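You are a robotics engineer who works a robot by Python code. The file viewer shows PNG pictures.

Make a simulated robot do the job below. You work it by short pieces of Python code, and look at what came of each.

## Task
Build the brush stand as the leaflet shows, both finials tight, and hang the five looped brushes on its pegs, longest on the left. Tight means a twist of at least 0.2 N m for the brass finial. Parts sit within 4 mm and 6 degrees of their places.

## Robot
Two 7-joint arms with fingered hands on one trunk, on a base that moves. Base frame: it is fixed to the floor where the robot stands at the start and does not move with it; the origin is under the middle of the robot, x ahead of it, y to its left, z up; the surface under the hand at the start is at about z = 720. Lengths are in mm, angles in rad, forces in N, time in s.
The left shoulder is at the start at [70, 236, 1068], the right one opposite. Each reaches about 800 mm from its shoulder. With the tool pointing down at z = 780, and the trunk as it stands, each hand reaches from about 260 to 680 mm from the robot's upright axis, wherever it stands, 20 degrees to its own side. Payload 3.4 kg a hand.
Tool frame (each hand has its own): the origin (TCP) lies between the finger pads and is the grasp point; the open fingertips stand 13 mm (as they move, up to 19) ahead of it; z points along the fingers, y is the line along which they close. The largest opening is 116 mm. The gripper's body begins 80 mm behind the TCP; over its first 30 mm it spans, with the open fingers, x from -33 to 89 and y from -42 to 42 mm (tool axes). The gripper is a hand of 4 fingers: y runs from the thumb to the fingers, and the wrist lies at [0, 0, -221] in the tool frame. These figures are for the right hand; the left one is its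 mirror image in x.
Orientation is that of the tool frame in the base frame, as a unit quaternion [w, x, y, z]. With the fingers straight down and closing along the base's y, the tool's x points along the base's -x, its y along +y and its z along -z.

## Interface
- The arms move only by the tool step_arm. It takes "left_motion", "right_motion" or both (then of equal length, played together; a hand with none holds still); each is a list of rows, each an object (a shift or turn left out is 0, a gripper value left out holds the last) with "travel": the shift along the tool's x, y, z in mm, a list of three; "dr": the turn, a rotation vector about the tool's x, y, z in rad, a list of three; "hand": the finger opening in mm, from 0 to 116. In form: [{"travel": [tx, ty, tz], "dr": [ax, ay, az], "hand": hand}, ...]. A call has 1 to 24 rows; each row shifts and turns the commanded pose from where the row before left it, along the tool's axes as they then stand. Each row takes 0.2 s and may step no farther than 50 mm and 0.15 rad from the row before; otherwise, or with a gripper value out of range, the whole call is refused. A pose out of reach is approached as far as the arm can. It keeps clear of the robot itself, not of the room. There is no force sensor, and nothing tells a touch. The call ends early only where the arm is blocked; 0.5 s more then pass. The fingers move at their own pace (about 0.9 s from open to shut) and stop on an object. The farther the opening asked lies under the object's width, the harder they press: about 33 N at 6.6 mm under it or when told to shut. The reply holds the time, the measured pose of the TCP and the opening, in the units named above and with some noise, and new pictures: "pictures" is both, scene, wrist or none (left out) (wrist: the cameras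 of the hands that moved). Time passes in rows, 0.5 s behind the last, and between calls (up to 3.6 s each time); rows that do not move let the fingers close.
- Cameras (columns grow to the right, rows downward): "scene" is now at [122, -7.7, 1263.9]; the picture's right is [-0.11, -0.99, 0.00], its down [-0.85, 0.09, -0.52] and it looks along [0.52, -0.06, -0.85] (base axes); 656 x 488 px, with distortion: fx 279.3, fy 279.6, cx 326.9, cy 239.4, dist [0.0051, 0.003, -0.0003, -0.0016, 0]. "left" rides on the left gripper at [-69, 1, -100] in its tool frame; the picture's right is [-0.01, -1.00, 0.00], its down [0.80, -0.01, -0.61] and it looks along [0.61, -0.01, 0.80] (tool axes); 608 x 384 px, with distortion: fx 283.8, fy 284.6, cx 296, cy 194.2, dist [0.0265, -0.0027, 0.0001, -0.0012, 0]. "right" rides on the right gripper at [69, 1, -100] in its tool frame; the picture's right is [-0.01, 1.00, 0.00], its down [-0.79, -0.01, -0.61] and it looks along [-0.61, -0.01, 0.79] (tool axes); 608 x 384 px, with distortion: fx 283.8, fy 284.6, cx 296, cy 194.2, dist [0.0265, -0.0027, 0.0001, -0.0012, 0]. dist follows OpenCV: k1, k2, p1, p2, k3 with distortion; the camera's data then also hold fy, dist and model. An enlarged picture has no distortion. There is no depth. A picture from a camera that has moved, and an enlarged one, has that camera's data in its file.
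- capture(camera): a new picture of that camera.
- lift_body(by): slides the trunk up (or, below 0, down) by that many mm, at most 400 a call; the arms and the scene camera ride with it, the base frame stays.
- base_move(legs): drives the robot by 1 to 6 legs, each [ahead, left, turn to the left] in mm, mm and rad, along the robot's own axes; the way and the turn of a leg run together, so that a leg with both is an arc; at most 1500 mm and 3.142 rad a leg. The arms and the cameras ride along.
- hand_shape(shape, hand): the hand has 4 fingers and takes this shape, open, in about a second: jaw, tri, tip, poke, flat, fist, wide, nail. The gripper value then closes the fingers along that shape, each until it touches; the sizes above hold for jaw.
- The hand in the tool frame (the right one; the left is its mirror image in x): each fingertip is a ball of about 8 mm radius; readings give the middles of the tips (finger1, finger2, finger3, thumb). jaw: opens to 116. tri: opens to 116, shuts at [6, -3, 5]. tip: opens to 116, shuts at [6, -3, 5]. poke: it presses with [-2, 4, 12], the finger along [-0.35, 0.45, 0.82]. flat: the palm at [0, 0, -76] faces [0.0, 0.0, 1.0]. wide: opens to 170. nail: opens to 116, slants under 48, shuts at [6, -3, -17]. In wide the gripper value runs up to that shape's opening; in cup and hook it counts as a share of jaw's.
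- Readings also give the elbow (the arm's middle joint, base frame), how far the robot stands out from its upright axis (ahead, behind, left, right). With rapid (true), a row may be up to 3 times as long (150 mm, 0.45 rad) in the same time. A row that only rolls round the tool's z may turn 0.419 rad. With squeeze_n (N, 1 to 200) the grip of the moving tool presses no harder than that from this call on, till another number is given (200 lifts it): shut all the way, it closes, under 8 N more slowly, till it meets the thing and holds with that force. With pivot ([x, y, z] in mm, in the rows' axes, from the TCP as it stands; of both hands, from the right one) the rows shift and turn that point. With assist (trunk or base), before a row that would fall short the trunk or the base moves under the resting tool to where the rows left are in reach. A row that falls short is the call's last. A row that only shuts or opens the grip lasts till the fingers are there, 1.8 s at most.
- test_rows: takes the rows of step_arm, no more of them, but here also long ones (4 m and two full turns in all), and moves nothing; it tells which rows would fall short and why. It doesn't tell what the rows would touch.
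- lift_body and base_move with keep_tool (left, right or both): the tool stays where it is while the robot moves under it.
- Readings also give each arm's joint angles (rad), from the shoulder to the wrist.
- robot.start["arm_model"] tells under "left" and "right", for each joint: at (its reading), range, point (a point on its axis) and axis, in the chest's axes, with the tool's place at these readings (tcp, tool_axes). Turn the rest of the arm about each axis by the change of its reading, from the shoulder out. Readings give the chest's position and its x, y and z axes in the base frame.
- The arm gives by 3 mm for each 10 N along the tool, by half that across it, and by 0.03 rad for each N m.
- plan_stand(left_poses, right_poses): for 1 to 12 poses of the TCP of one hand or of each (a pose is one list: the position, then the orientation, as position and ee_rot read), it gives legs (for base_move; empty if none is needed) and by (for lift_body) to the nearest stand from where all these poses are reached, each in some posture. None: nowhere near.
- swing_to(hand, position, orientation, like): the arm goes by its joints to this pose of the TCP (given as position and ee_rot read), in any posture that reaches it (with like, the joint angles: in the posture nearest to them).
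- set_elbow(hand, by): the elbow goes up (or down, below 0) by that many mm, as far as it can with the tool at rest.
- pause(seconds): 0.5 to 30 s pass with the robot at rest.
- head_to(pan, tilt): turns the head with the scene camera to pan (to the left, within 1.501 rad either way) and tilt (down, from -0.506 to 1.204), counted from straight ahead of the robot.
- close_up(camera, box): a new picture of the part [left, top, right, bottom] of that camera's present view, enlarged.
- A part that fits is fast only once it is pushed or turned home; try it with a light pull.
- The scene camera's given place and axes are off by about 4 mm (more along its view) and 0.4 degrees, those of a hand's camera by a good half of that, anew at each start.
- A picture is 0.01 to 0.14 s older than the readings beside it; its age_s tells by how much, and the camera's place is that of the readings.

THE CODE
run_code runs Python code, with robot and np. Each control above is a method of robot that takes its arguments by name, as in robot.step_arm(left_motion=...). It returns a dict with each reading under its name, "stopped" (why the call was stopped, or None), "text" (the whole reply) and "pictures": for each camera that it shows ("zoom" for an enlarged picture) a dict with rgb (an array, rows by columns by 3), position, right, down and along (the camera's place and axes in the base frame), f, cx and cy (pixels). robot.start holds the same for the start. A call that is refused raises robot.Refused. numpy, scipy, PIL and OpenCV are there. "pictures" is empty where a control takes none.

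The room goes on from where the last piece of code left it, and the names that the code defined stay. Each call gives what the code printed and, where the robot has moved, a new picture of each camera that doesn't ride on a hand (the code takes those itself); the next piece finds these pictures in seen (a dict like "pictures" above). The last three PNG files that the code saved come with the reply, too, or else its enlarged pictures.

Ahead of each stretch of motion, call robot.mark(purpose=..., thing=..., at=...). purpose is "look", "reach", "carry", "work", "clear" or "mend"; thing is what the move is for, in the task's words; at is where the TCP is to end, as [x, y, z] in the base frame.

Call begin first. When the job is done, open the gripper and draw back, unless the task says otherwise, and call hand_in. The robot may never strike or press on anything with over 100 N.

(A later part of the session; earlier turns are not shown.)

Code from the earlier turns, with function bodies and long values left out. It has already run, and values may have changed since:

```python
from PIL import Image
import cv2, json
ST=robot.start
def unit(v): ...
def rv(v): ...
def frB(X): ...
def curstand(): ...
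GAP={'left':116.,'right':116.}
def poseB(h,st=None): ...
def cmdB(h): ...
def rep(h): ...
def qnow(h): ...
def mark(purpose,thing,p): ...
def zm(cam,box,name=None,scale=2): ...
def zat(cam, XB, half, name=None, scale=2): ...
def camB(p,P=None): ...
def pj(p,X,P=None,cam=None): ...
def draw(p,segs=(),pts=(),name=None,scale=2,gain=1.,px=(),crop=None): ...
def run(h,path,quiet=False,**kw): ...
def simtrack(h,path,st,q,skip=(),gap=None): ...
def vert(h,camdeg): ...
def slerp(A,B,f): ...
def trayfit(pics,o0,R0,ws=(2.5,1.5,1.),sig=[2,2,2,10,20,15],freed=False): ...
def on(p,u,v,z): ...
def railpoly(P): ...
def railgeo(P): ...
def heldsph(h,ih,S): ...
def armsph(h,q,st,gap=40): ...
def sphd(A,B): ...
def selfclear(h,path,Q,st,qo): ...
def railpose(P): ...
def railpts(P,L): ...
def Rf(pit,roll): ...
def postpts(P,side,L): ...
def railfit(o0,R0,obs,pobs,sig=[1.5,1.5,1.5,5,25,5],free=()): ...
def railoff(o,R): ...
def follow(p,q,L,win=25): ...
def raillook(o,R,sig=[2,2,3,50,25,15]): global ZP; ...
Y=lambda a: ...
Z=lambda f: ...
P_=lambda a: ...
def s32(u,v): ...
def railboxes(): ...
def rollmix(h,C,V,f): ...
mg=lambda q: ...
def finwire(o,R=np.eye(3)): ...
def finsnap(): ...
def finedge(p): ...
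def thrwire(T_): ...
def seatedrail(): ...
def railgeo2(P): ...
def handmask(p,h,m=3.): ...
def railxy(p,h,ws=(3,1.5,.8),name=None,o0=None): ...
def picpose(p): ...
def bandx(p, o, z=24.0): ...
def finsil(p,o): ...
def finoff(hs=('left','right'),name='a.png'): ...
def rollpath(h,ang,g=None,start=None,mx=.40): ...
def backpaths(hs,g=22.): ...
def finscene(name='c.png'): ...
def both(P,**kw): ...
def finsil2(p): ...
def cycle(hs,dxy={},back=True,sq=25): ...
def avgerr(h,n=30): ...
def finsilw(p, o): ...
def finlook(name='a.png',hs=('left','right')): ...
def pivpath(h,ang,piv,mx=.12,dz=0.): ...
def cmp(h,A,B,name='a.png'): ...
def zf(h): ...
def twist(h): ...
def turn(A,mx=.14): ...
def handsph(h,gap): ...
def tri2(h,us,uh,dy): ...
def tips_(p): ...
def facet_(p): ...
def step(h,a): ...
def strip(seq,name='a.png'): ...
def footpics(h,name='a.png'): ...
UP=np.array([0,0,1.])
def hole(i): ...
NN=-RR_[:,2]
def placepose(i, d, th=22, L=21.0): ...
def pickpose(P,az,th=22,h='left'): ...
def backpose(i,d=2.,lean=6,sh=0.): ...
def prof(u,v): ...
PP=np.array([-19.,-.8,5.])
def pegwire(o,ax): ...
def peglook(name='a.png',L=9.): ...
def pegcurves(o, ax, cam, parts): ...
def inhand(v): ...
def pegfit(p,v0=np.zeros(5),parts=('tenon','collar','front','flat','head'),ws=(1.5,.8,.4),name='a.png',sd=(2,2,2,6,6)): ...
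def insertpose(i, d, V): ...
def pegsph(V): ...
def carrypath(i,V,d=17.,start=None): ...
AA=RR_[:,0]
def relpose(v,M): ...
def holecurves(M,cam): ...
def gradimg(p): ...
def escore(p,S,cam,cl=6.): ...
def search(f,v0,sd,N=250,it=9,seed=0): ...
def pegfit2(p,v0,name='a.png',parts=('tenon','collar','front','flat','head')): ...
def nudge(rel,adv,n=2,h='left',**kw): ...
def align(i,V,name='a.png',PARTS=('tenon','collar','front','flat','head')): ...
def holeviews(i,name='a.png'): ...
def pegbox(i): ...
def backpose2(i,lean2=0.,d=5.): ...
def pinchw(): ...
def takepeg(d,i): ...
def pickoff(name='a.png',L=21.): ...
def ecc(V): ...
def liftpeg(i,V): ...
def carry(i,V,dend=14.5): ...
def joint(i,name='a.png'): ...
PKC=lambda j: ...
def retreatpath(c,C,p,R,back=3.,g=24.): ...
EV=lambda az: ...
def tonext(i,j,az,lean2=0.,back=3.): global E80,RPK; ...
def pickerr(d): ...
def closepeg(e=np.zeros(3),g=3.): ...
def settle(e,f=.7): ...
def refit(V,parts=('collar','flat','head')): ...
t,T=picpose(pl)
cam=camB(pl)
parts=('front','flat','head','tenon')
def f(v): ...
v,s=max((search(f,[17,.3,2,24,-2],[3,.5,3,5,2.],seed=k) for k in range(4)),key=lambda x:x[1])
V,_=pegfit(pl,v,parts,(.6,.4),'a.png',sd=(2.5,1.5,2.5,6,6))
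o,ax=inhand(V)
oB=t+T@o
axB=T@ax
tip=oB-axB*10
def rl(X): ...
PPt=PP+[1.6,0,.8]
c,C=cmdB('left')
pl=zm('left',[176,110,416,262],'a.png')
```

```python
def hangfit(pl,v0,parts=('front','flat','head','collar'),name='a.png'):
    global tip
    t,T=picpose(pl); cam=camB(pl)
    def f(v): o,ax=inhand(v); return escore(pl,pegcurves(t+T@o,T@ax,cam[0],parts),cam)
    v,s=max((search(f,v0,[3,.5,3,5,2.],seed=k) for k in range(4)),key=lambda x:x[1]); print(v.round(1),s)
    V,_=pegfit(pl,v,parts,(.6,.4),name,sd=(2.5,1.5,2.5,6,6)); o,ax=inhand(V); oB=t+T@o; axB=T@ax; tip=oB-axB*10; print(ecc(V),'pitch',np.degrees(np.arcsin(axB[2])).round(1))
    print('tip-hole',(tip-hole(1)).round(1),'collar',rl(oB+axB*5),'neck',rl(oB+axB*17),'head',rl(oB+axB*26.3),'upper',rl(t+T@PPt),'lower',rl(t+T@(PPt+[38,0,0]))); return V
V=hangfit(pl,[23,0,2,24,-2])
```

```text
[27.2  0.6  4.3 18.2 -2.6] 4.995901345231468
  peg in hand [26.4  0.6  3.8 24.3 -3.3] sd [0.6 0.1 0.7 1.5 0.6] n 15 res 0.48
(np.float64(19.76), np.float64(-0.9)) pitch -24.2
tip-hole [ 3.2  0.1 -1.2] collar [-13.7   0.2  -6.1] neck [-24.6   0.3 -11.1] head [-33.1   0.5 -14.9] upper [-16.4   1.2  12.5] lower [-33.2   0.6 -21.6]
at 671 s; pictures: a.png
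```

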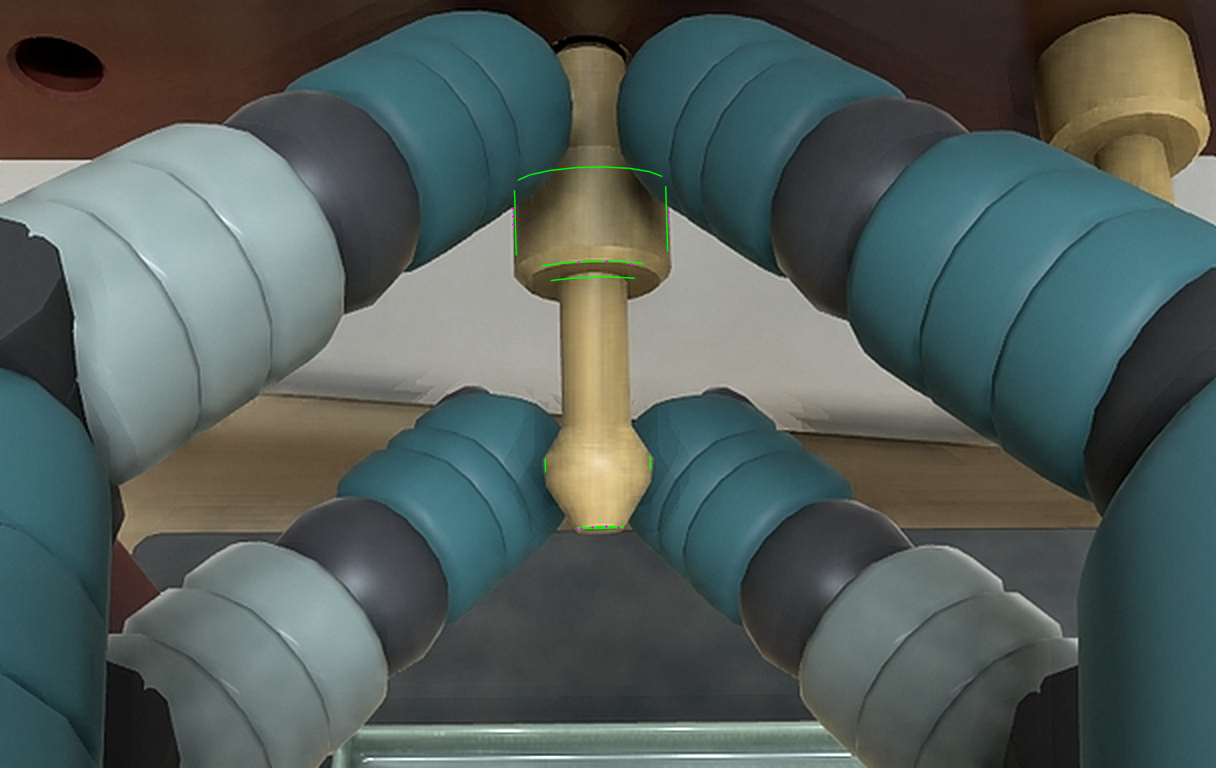

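```python
from scipy.optimize import least_squares
def manfit(pl,rows,wid,v0,name='a.png'):
    # rows: (radius toward the camera, height, u, v) in the doubled picture; wid: (radius, height, width)
    global tip
    t,T=picpose(pl); cam=camB(pl)
    def res(v):
        o,ax=inhand(v); o=t+T@o; ax=T@ax; w=cam[0]-o; u=unit(w-ax*(w@ax)); s=np.cross(ax,u); r=[]
        for rr,z,a,b in rows: r+=list((pj(pl,o+ax*z+u*rr,cam=cam)[0]+.5)*2-.5-[a,b])
        for rr,z,W in wid: e=pj(pl,[o+ax*z+s*rr,o+ax*z-s*rr],cam=cam); r.append(2*(2*abs(e[0,0]-e[1,0])-W))
        return r
    S=least_squares(res,v0); V=S.x; o,ax=inhand(V); oB=t+T@o; axB=T@ax; tip=oB-axB*10; print(V.round(1),'res',np.round(S.fun).tolist(),'pitch',np.degrees(np.arcsin(axB[2])).round(1))
    print('tip-hole',(tip-hole(1)).round(1),'collar',rl(oB+axB*5),'neck',rl(oB+axB*17),'head',rl(oB+axB*26.3),'upper',rl(t+T@PPt),'lower',rl(t+T@(PPt+[38,0,0])))
    draw(pl,pegcurves(oB,axB,cam[0],('tenon','collar','front','flat','head'))+pegwire(oB,axB)[40:60],name=name,gain=1.3); return V
V=manfit(pl,[(3.45,-10,591,44),(6.95,.5,592,146),(6.95,8.8,593,246),(5.8,10,593,261),(-6.95,8.8,593,301),(0,32.1,599,528)],[(6.95,5,155),(4.8,26.3,109),(2.9,17,68)],[24,.5,2,20,-3])
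ps=zat('scene',hole(1)-NN*15,40,'b.png')
```

```text
[22.5  0.5 -1.2 15.5 -1.9] res [-1.0, 9.0, -0.0, 3.0, 0.0, -3.0, 1.0, -0.0, 1.0, -10.0, -1.0, 2.0, 3.0, 5.0, -3.0] pitch -15.3
tip-hole [ 1.9 -0.4  0.5] collar [-14.5   0.   -3.9] neck [-26.    0.   -7.1] head [-35.    0.   -9.6] upper [-15.    0.8  10.8] lower [-31.8   0.3 -23.3]
at 671 s; pictures: a.png, b.png
```

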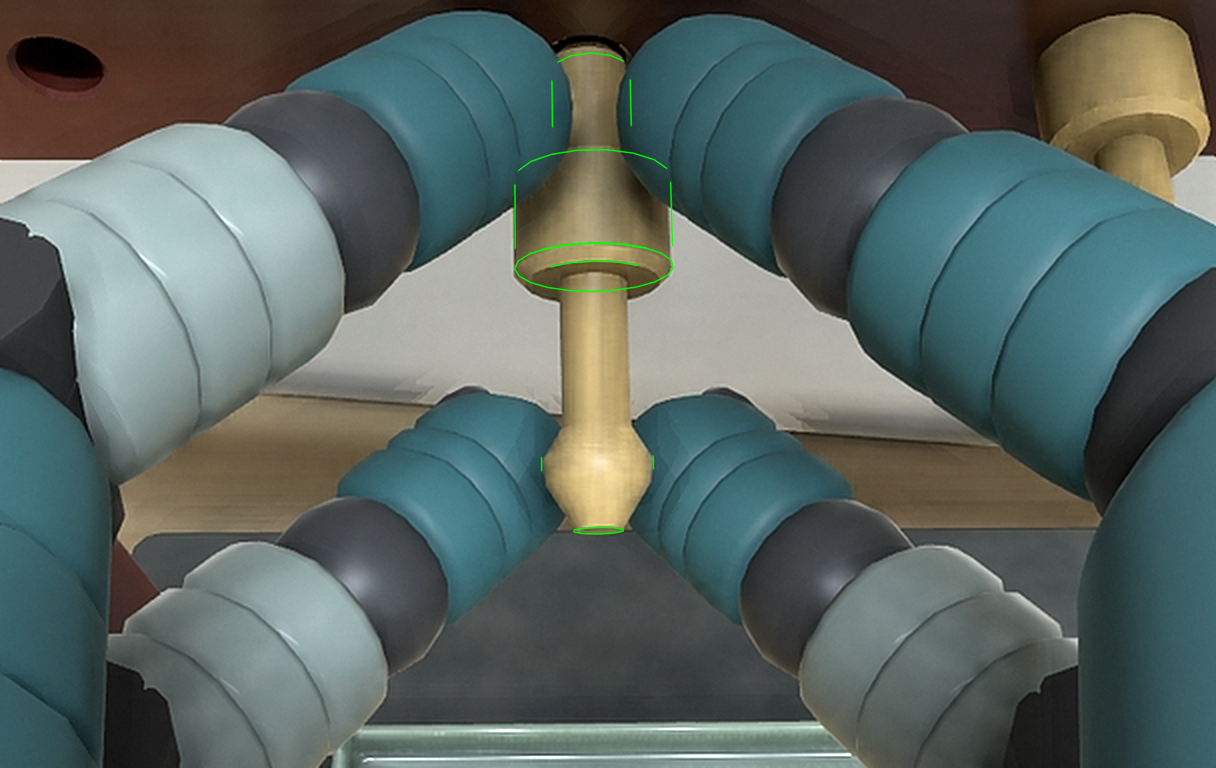

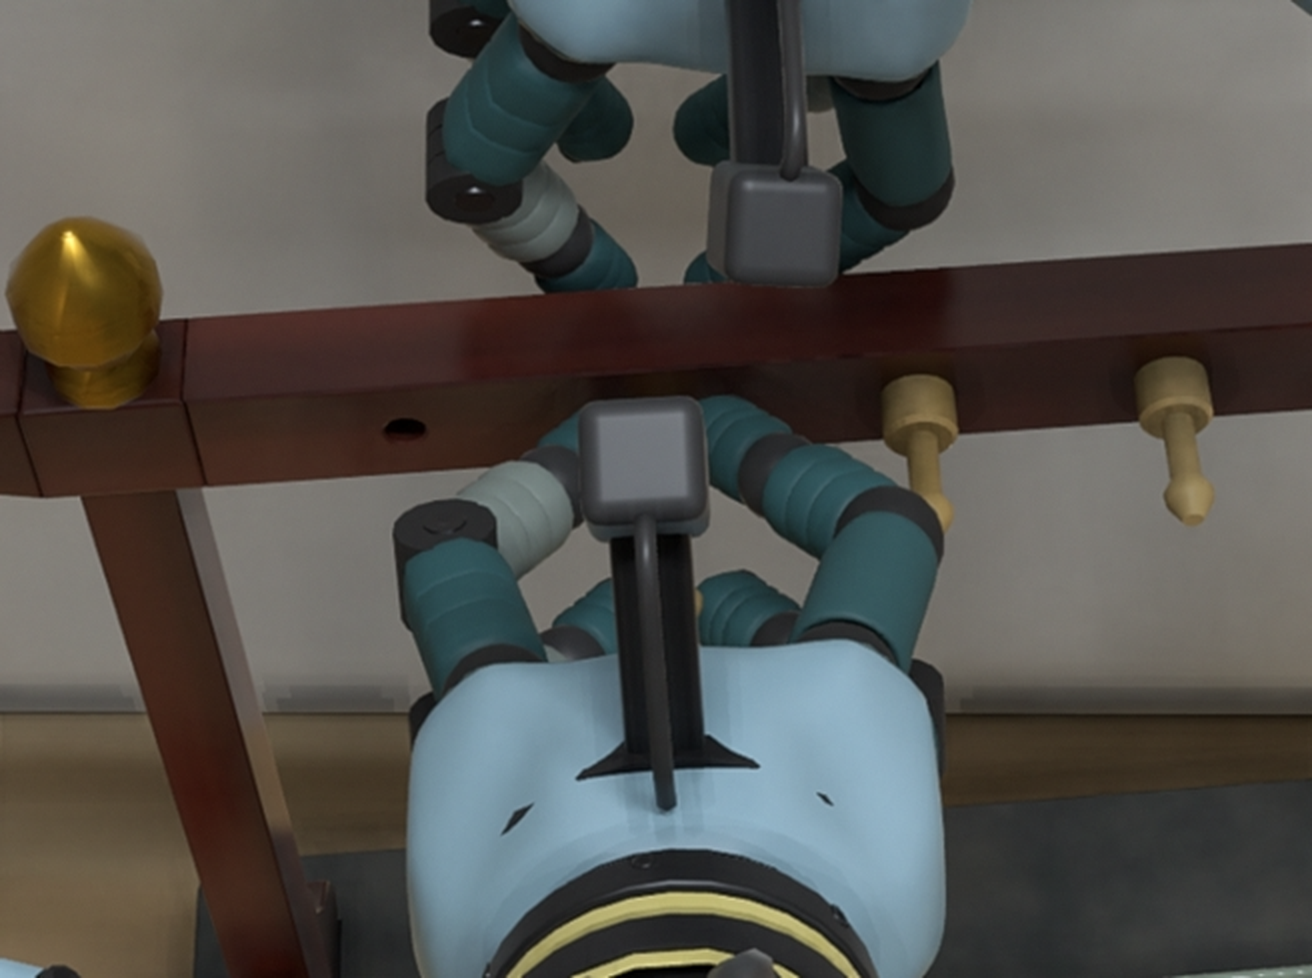

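```python
t,T=picpose(pl); LB=t+T@(PPt+[38,0,0]); ps=zat('scene',LB,15); u=pj(ps,LB)[0]; x0,y0=int(u[0]*6-450),int(u[1]*6-300)
a=cv2.resize(np.clip(ps['rgb']*1.6,0,255).astype(np.uint8),None,fx=6,fy=6,interpolation=cv2.INTER_CUBIC)[y0:y0+600,x0:x0+900]
pq=zm('left',[246,172,346,235]); b=cv2.resize(np.clip(pq['rgb']*1.6,0,255).astype(np.uint8),None,fx=1.5625,fy=1.5625,interpolation=cv2.INTER_CUBIC)[:600]
Image.fromarray(np.hstack([a,b])).save('a.png'); print(camB(ps)[0],unit(LB-camB(ps)[0]),unit(LB-camB(pq)[0]),6*ps['f']/np.linalg.norm(LB-camB(ps)[0]),1.5625*pq['f']/np.linalg.norm(LB-camB(pq)[0]))
```

```text
[-391.    -0.2 1564.6] [ 0.5  0.1 -0.8] [ 0.4  0.  -0.9] 15.664152630069566 19.58708200626278
at 671 s; pictures: a.png
```

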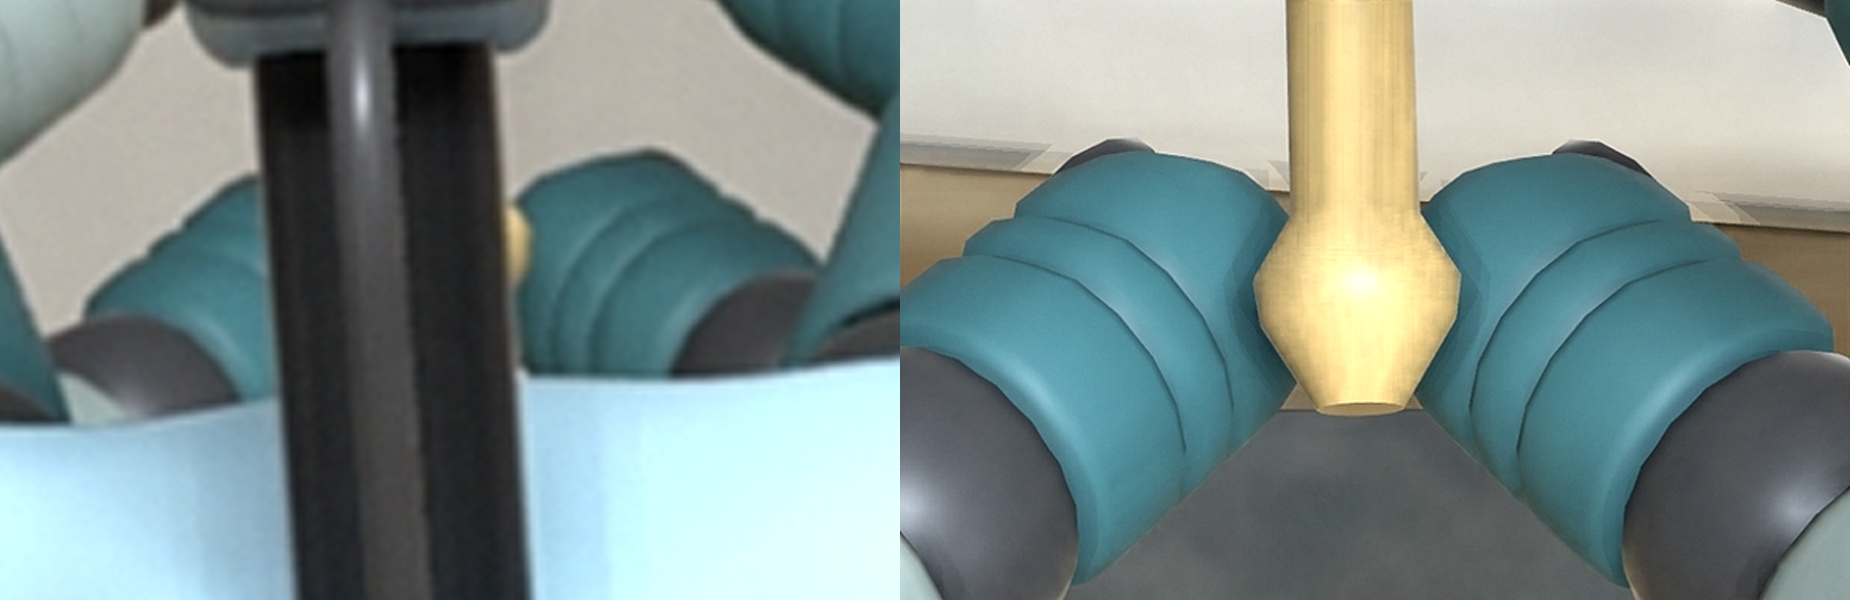

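```python
c,C=cmdB('left'); d=-NN*11.3-UP*16.5+AA*-.6; mark('mend','fourth peg',c+d); run('left',[[c,C,23.],[c+d*.3,C,23.],[c+d*.8,C,23.],[c+d,C,23.]])
pl=zm('left',[206,62,386,176],'b.png'); V,_=pegfit2(pl,np.array([1.6,0,.8,14,-2.]),'a.png',('collar','front','flat','head')); print(ecc(V))
```

```text
left t 673.4 at [ -45.2   43.9 1009.9] err [1.  1.6 0.2] rot err mrad [ 5.3  3.2 -5.5] gap 21.9 q [1.08, 0.38, -1.94, 1.91, -0.15, -1.64, -2.76] elb [-226.  311. 1217.] chest z 1351.6
  coarse [ 0.3 -1.3  1.8 11.8 -2.9] 5.03
  peg in hand [ 1.2 -1.4  4.2 16.7 -2.8] sd [0.2 0.1 0.4 0.9 0.3] n 32 res 0.3
(np.float64(3.74), np.float64(19.2))
at 673 s; pictures: scene, b.png, a.png
```

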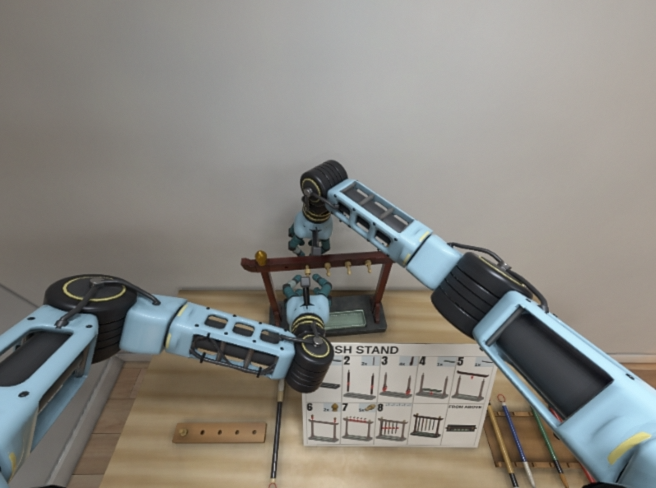

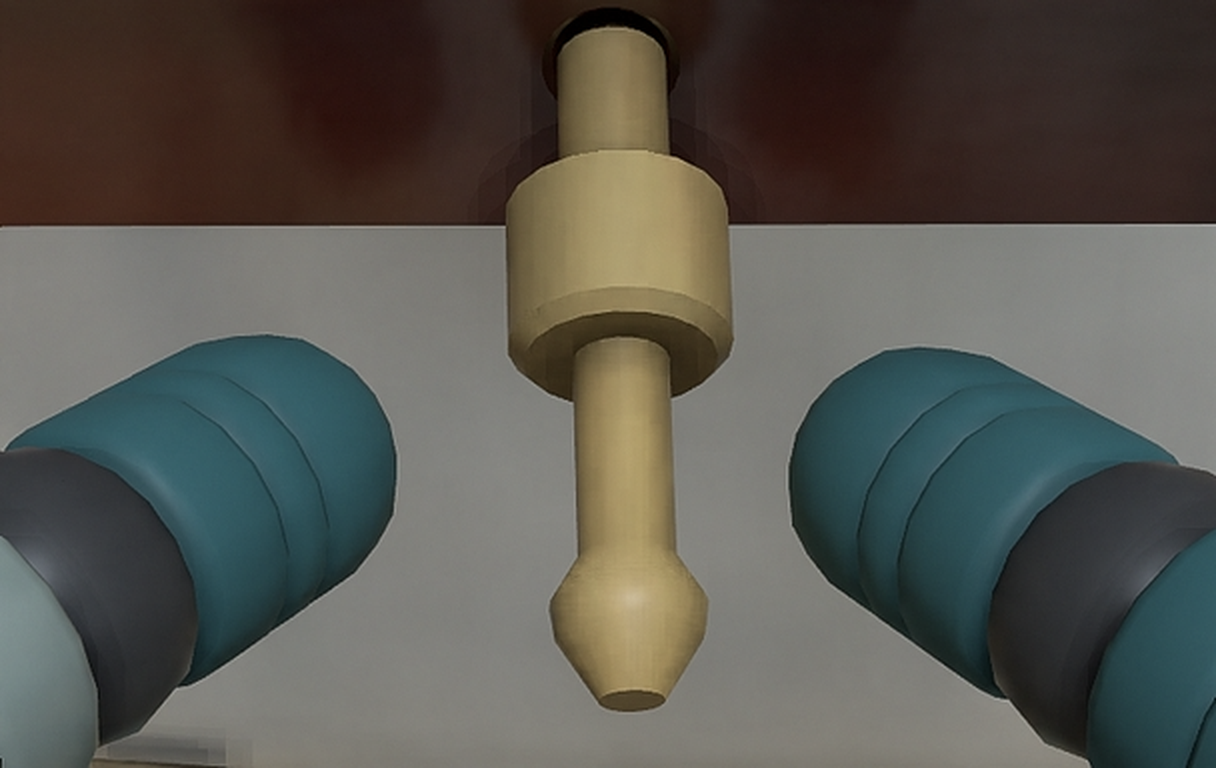

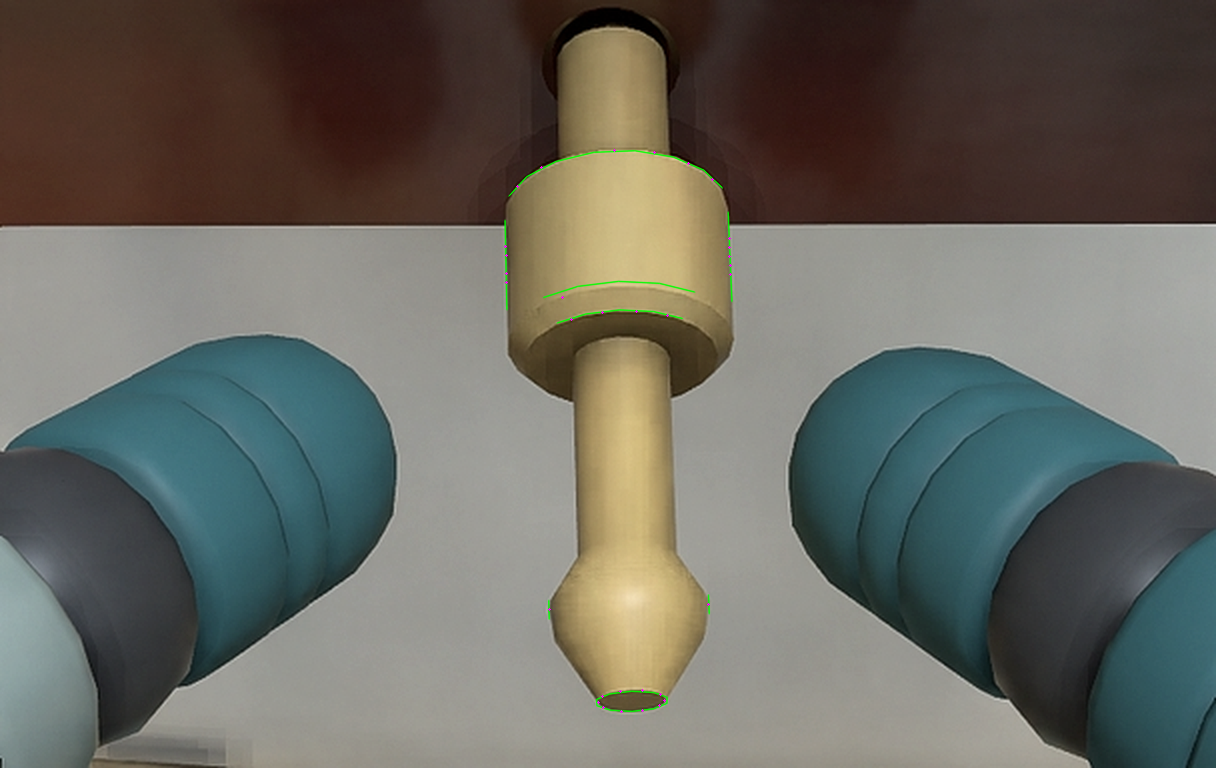

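```python
V=refit(np.array([1.2,-1.4,4.2,16.7,-2.8])); print(V.round(2))
pl,pr=holeviews(1,'b.png')
rep('left'); rep('right'); print(cmdB('left')[0].round(1),GAP)
```

```text
peg in hand [ 1.1 -1.4  3.9 16.1 -2.9] sd [0.3 0.1 0.6 1.2 0.4] n 23 res 0.18
(np.float64(3.36), np.float64(19.2)) pitch -15.9
[ 1.1 -1.4  3.9 16.1 -2.9]
[[-17.9, 20.3, 4.8], [-18.0, -20.3, 4.8]]
left t 673.4 at [ -45.2   43.9 1009.9] err [1.  1.6 0.2] rot err mrad [ 5.3  3.2 -5.5] gap 21.9 q [1.08, 0.38, -1.94, 1.91, -0.15, -1.64, -2.76] elb [-226.  311. 1217.] chest z 1351.6
right t 673.4 at [  45.8   47.3 1032.8] err [ 3.2 -1.2 -2.9] rot err mrad [-1.4 -0.1 -1.2] gap 8.8 q [1.08, -0.04, -1.03, 0.95, -2.23, 1.46, 2.3] elb [-207. -204. 1240.] chest z 1351.6
[ -46.2   42.3 1009.7] {'left': 23.0, 'right': np.float64(8.0)}
at 673 s; pictures: a.png, b.png
```

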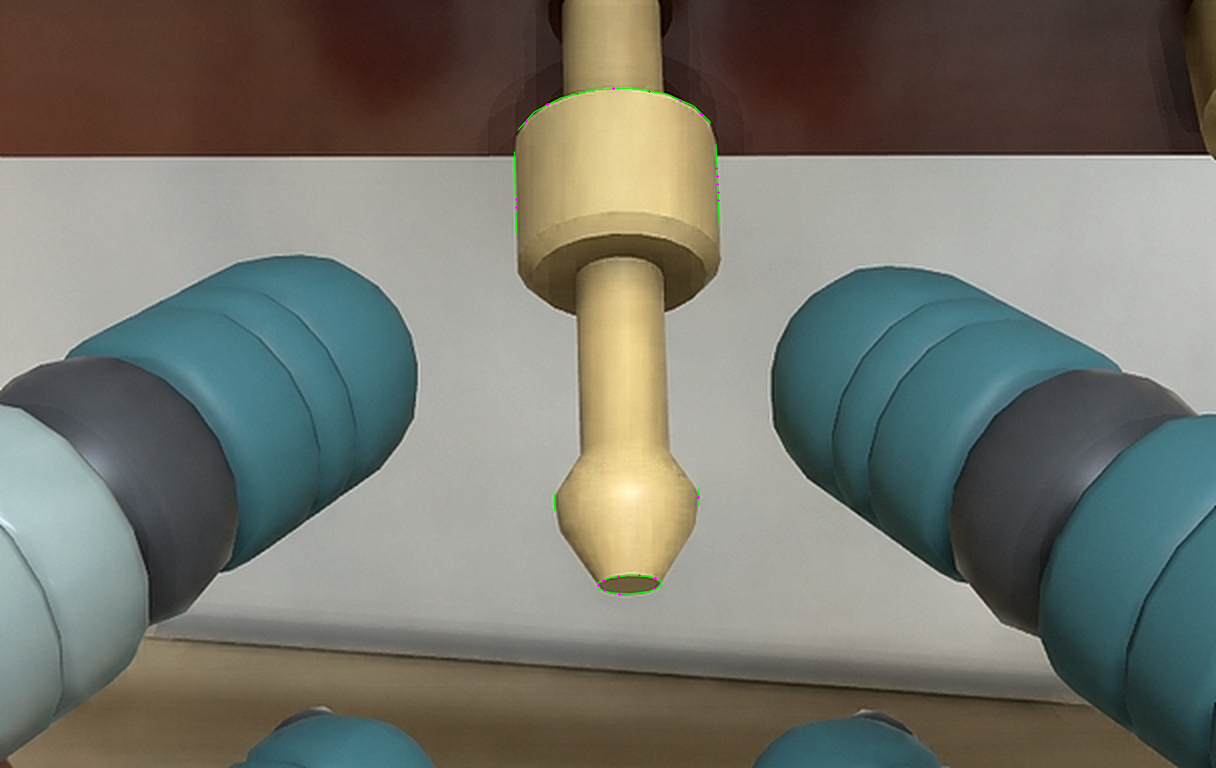

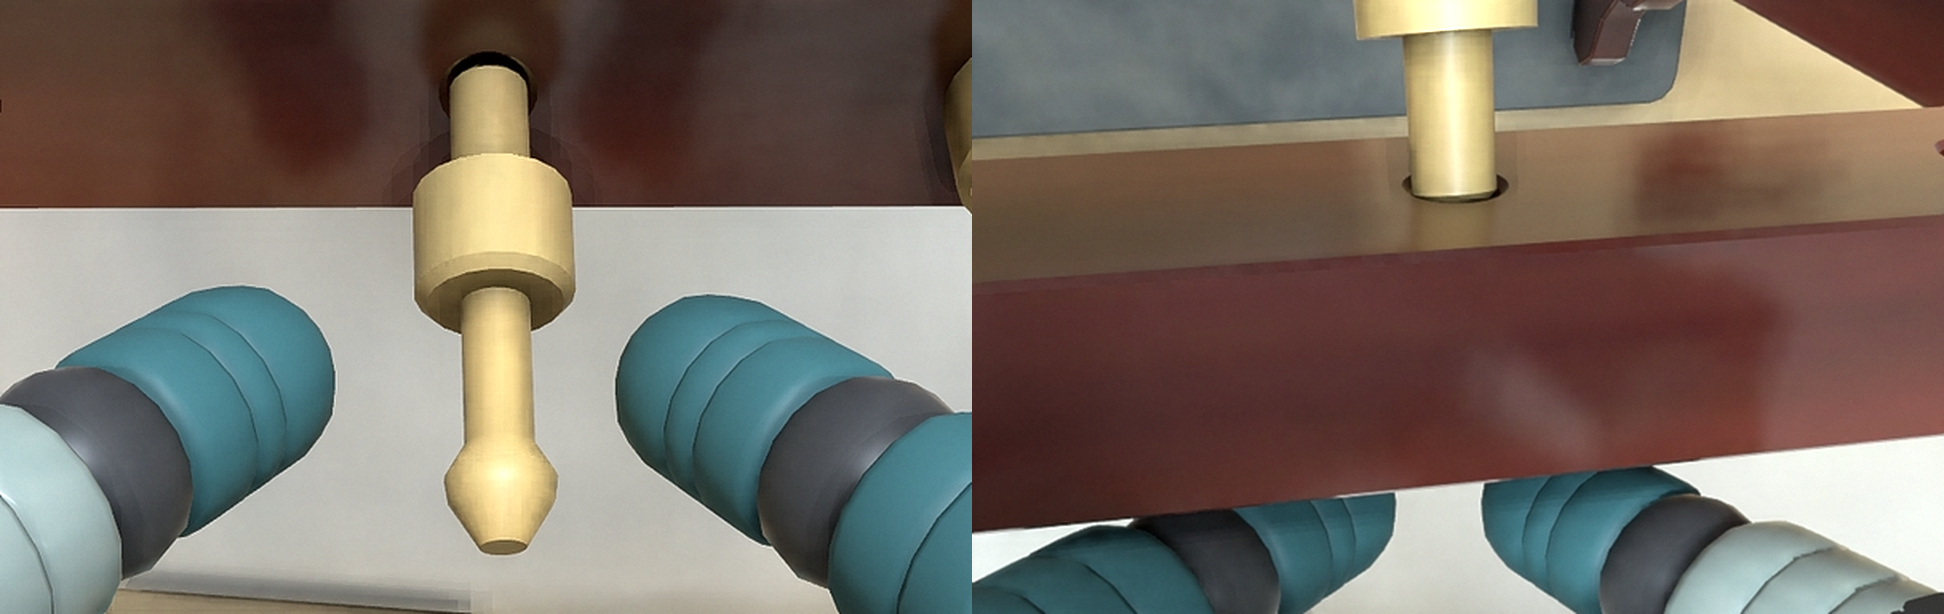

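```python
c,C=cmdB('left'); d=(AA*1.8+NN*1.9-UP*.9)*.85
mark('mend','peg',c+d)
run('left',[[c+d,C,15.],[c+d,C,13.]],squeeze_n=6)
V=refit(V); print(V.round(2))
pl,pr=holeviews(1,'b.png')
```

```text
left t 674.4 at [ -43.9   41.7 1008.4] err [ 0.5  0.8 -0.5] rot err mrad [ 5.3  3.2 -5.5] gap 11.4 q [1.08, 0.38, -1.94, 1.9, -0.15, -1.63, -2.76] elb [-226.  308. 1219.] chest z 1351.6
  peg in hand [ 1.4 -0.7  1.8 16.8 -2.8] sd [0.3 0.1 0.6 1.3 0.3] n 26 res 0.16
(np.float64(2.21), np.float64(17.4)) pitch -16.6
[ 1.4 -0.7  1.8 16.8 -2.8]
[[-18.7, 13.7, 4.6], [-19.3, -15.2, 5.0]]
at 674 s; pictures: scene, a.png, b.png
```

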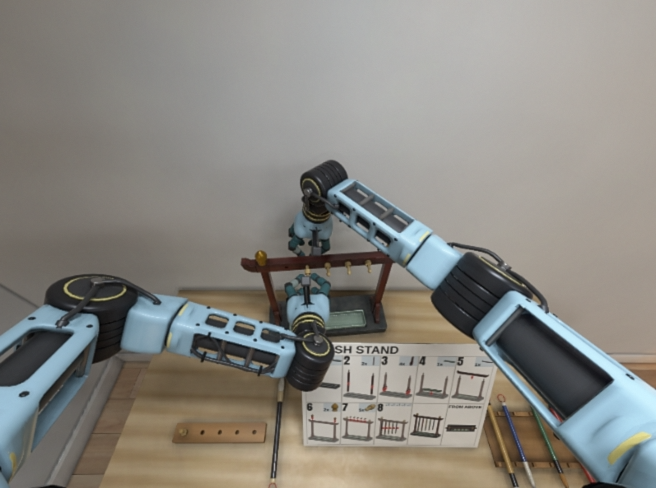

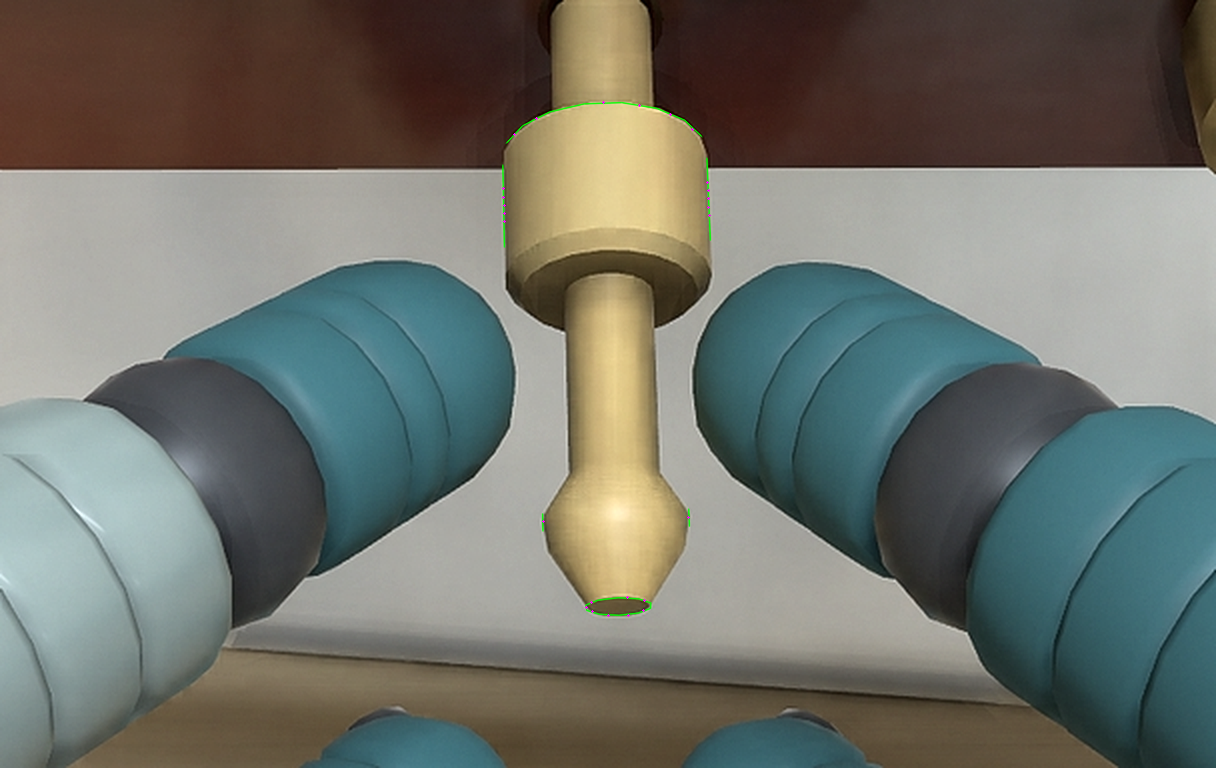

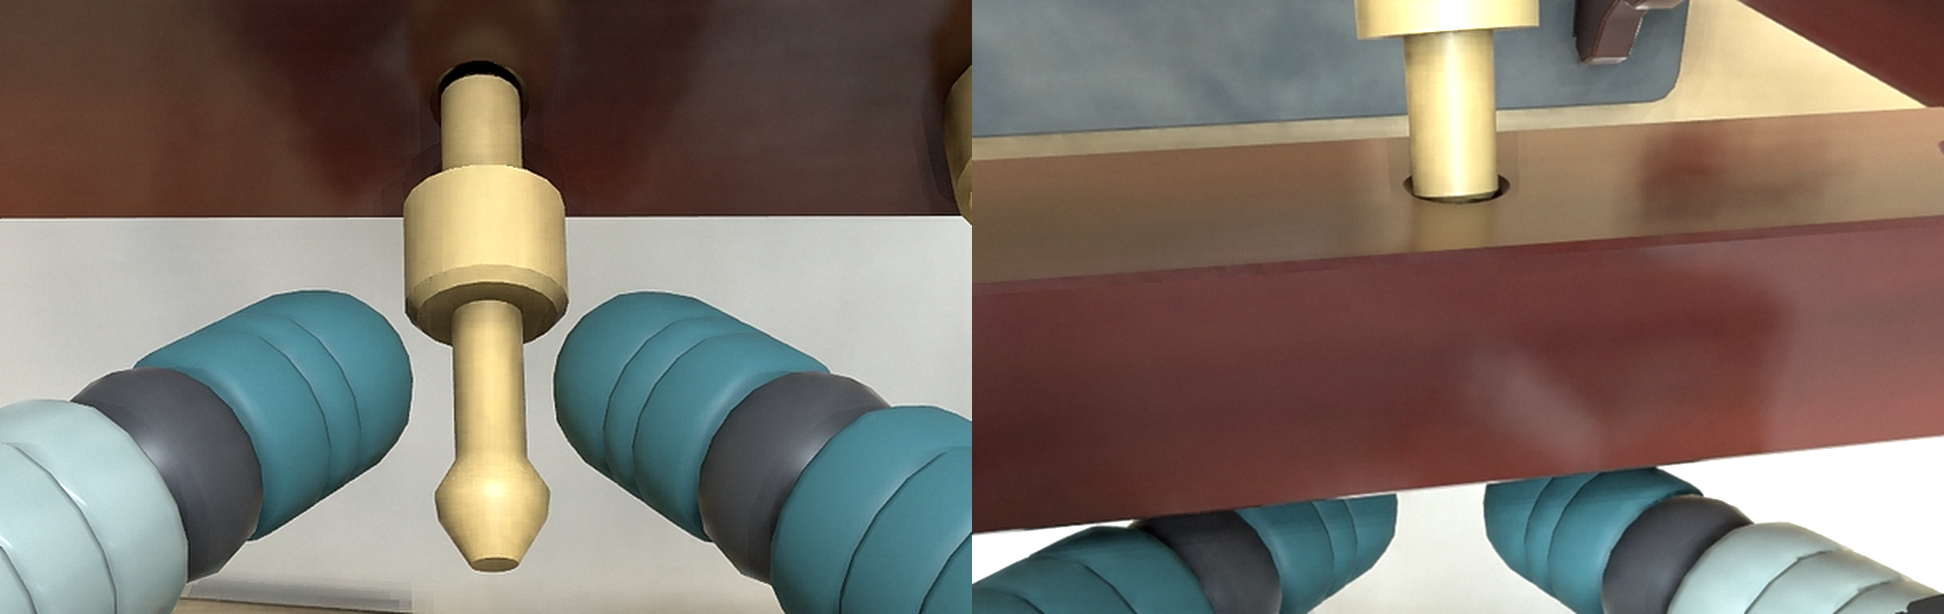

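```python
c,C=cmdB('left'); run('left',[[c,C,3.],[c,C,3.]],squeeze_n=6)
V=refit(V); print(V.round(2),pinchw())
pl,pr=holeviews(1,'b.png')
```

```text
left t 675.4 at [ -43.9   41.7 1008.3] err [ 0.5  0.8 -0.6] rot err mrad [ 5.3  3.2 -5.5] gap 4.1 q [1.08, 0.38, -1.94, 1.9, -0.15, -1.63, -2.76] elb [-226.  308. 1219.] chest z 1351.6
  peg in hand [ 1.1  0.5  0.5 14.7  0.4] sd [0.3 0.1 0.6 1.1 0.3] n 28 res 0.22
(np.float64(1.16), np.float64(16.7)) pitch -14.5
[ 1.1  0.5  0.5 14.7  0.4] 9.2
[[-19.4, 9.1, 3.6], [-19.3, -9.4, 4.1]]
at 675 s; pictures: scene, a.png, b.png
```

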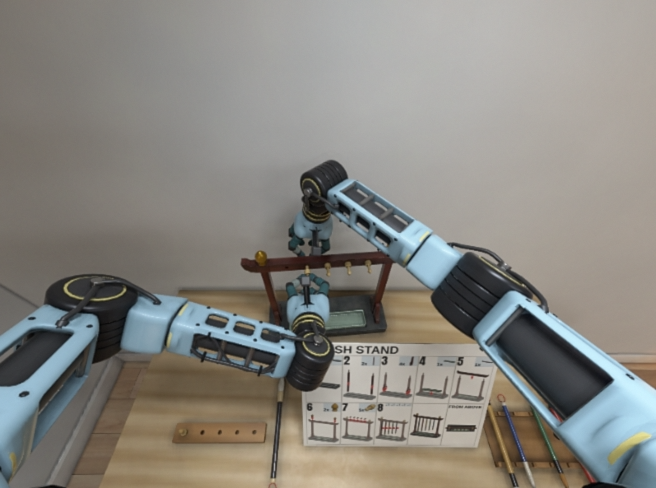

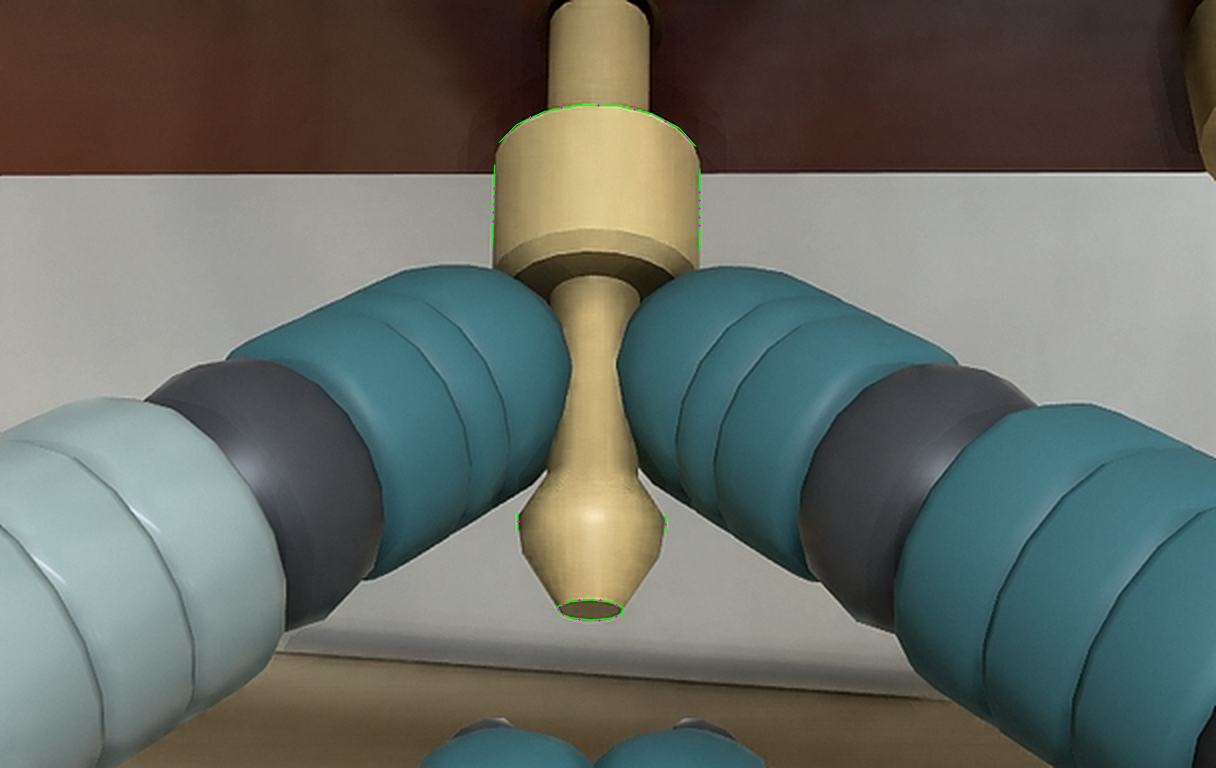

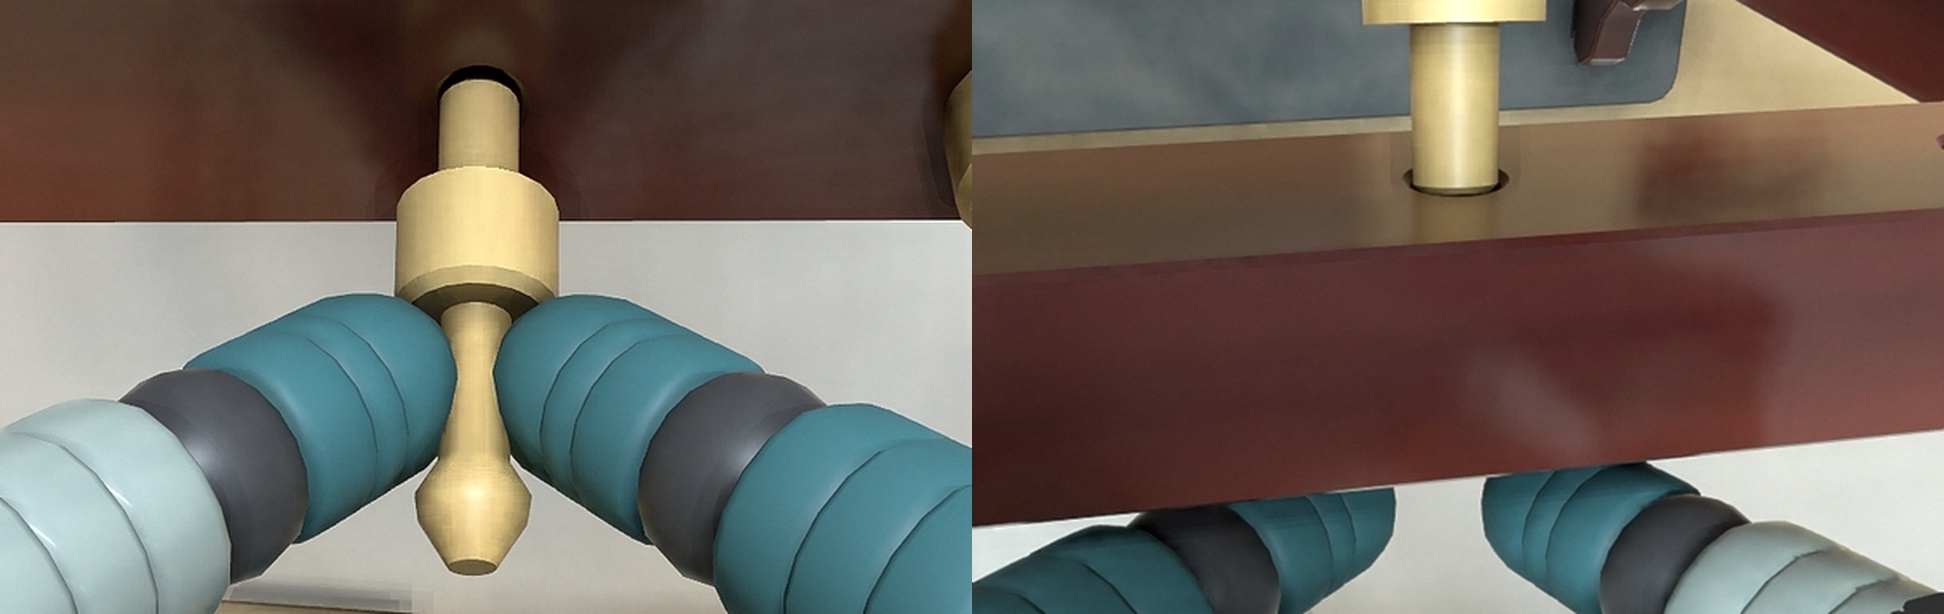

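```python
c,C=cmdB('left'); p,T=poseB('left'); o,ax=inhand(V); tipP=p+T@(o-ax*10)
for ang in (0,5,8,11,14.5):
    D=rv(-AA*np.radians(ang)); path=[[c+(tipP+D@(p-tipP))-p,D@C,3.]]
    ok,mj,w,Q=simtrack('left',path,curstand(),qnow('left'),gap=6); sc=selfclear('left',path,Q,curstand(),qnow('right'))
    print(ang,path[0][0].round(1),'pitch',np.degrees(np.arcsin(-(D@C)[2,2])).round(1),ok,mj,w,sc)
```

```text
0 [ -44.5   40.9 1008.9] pitch 25.9 True 0.24 {'leaf': (16, 'hand', 0), 'rail3': (-4, 'held', 0), 'rail4': (27, 'hand', 0), 'peg2': (17, 'hand', 0)} {'trunk': 309, 'own': 176, 'other': 34, 'hand-other': 27}
5 [ -46.1   40.8 1012.4] pitch 30.9 True 0.2 {'leaf': (28, 'hand', 0), 'rail3': (-4, 'held', 0), 'rail4': (27, 'hand', 0), 'peg2': (16, 'hand', 0)} {'trunk': 309, 'own': 176, 'other': 35, 'hand-other': 19}
8 [ -46.9   40.7 1014.6] pitch 33.9 True 0.17 {'rail3': (-4, 'held', 0), 'rail4': (27, 'hand', 0), 'peg2': (16, 'hand', 0)} {'trunk': 308, 'own': 176, 'other': 35, 'hand-other': 14}
11 [ -47.6   40.6 1016.8] pitch 36.9 True 0.14 {'rail3': (-4, 'held', 0), 'rail4': (27, 'hand', 0), 'peg2': (17, 'hand', 0)} {'trunk': 308, 'own': 176, 'other': 35, 'hand-other': 10}
14.5 [ -48.3   40.6 1019.4] pitch 40.4 True 0.1 {'rail3': (-4, 'held', 0), 'rail4': (27, 'hand', 0), 'peg2': (17, 'hand', 0)} {'trunk': 308, 'own': 176, 'other': 36, 'hand-other': 5}
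at 675 s; pictures: none, as the robot has not moved
```

```python
c,C=cmdB('left'); path=[]
for f in (.3,.7,1.):
    D=rv(-AA*np.radians(6*f)); path.append([c+(tipP+D@(p-tipP))-p+UP*3.7*f+NN*(1.2*min(1,f*2)-.3*f),D@C,3.])
mark('mend','peg',path[-1][0]); run('left',path)
V=refit(V+[0,0,0,-5,0]); print(V.round(2),pinchw())
pl,pr=holeviews(1,'b.png')
```

```text
left t 676.5 at [ -43.3   40.9 1015.4] err [ 2.1  0.1 -1.4] rot err mrad [ 3.8 -0.3 -6.8] gap 4.0 q [1.16, 0.39, -1.93, 1.94, 0.02, -1.59, -2.77] elb [-217.  312. 1237.] chest z 1354.6
  peg in hand [ 1.2  0.5  0.8  9.  -3.1] sd [0.3 0.1 0.7 1.1 0.3] n 26 res 0.19
(np.float64(1.46), np.float64(16.9)) pitch -3.0
[ 1.2  0.5  0.8  9.  -3.1] 9.2
[[-19.4, 9.1, 3.6], [-19.3, -9.4, 4.1]]
at 676 s; pictures: scene, a.png, b.png
```

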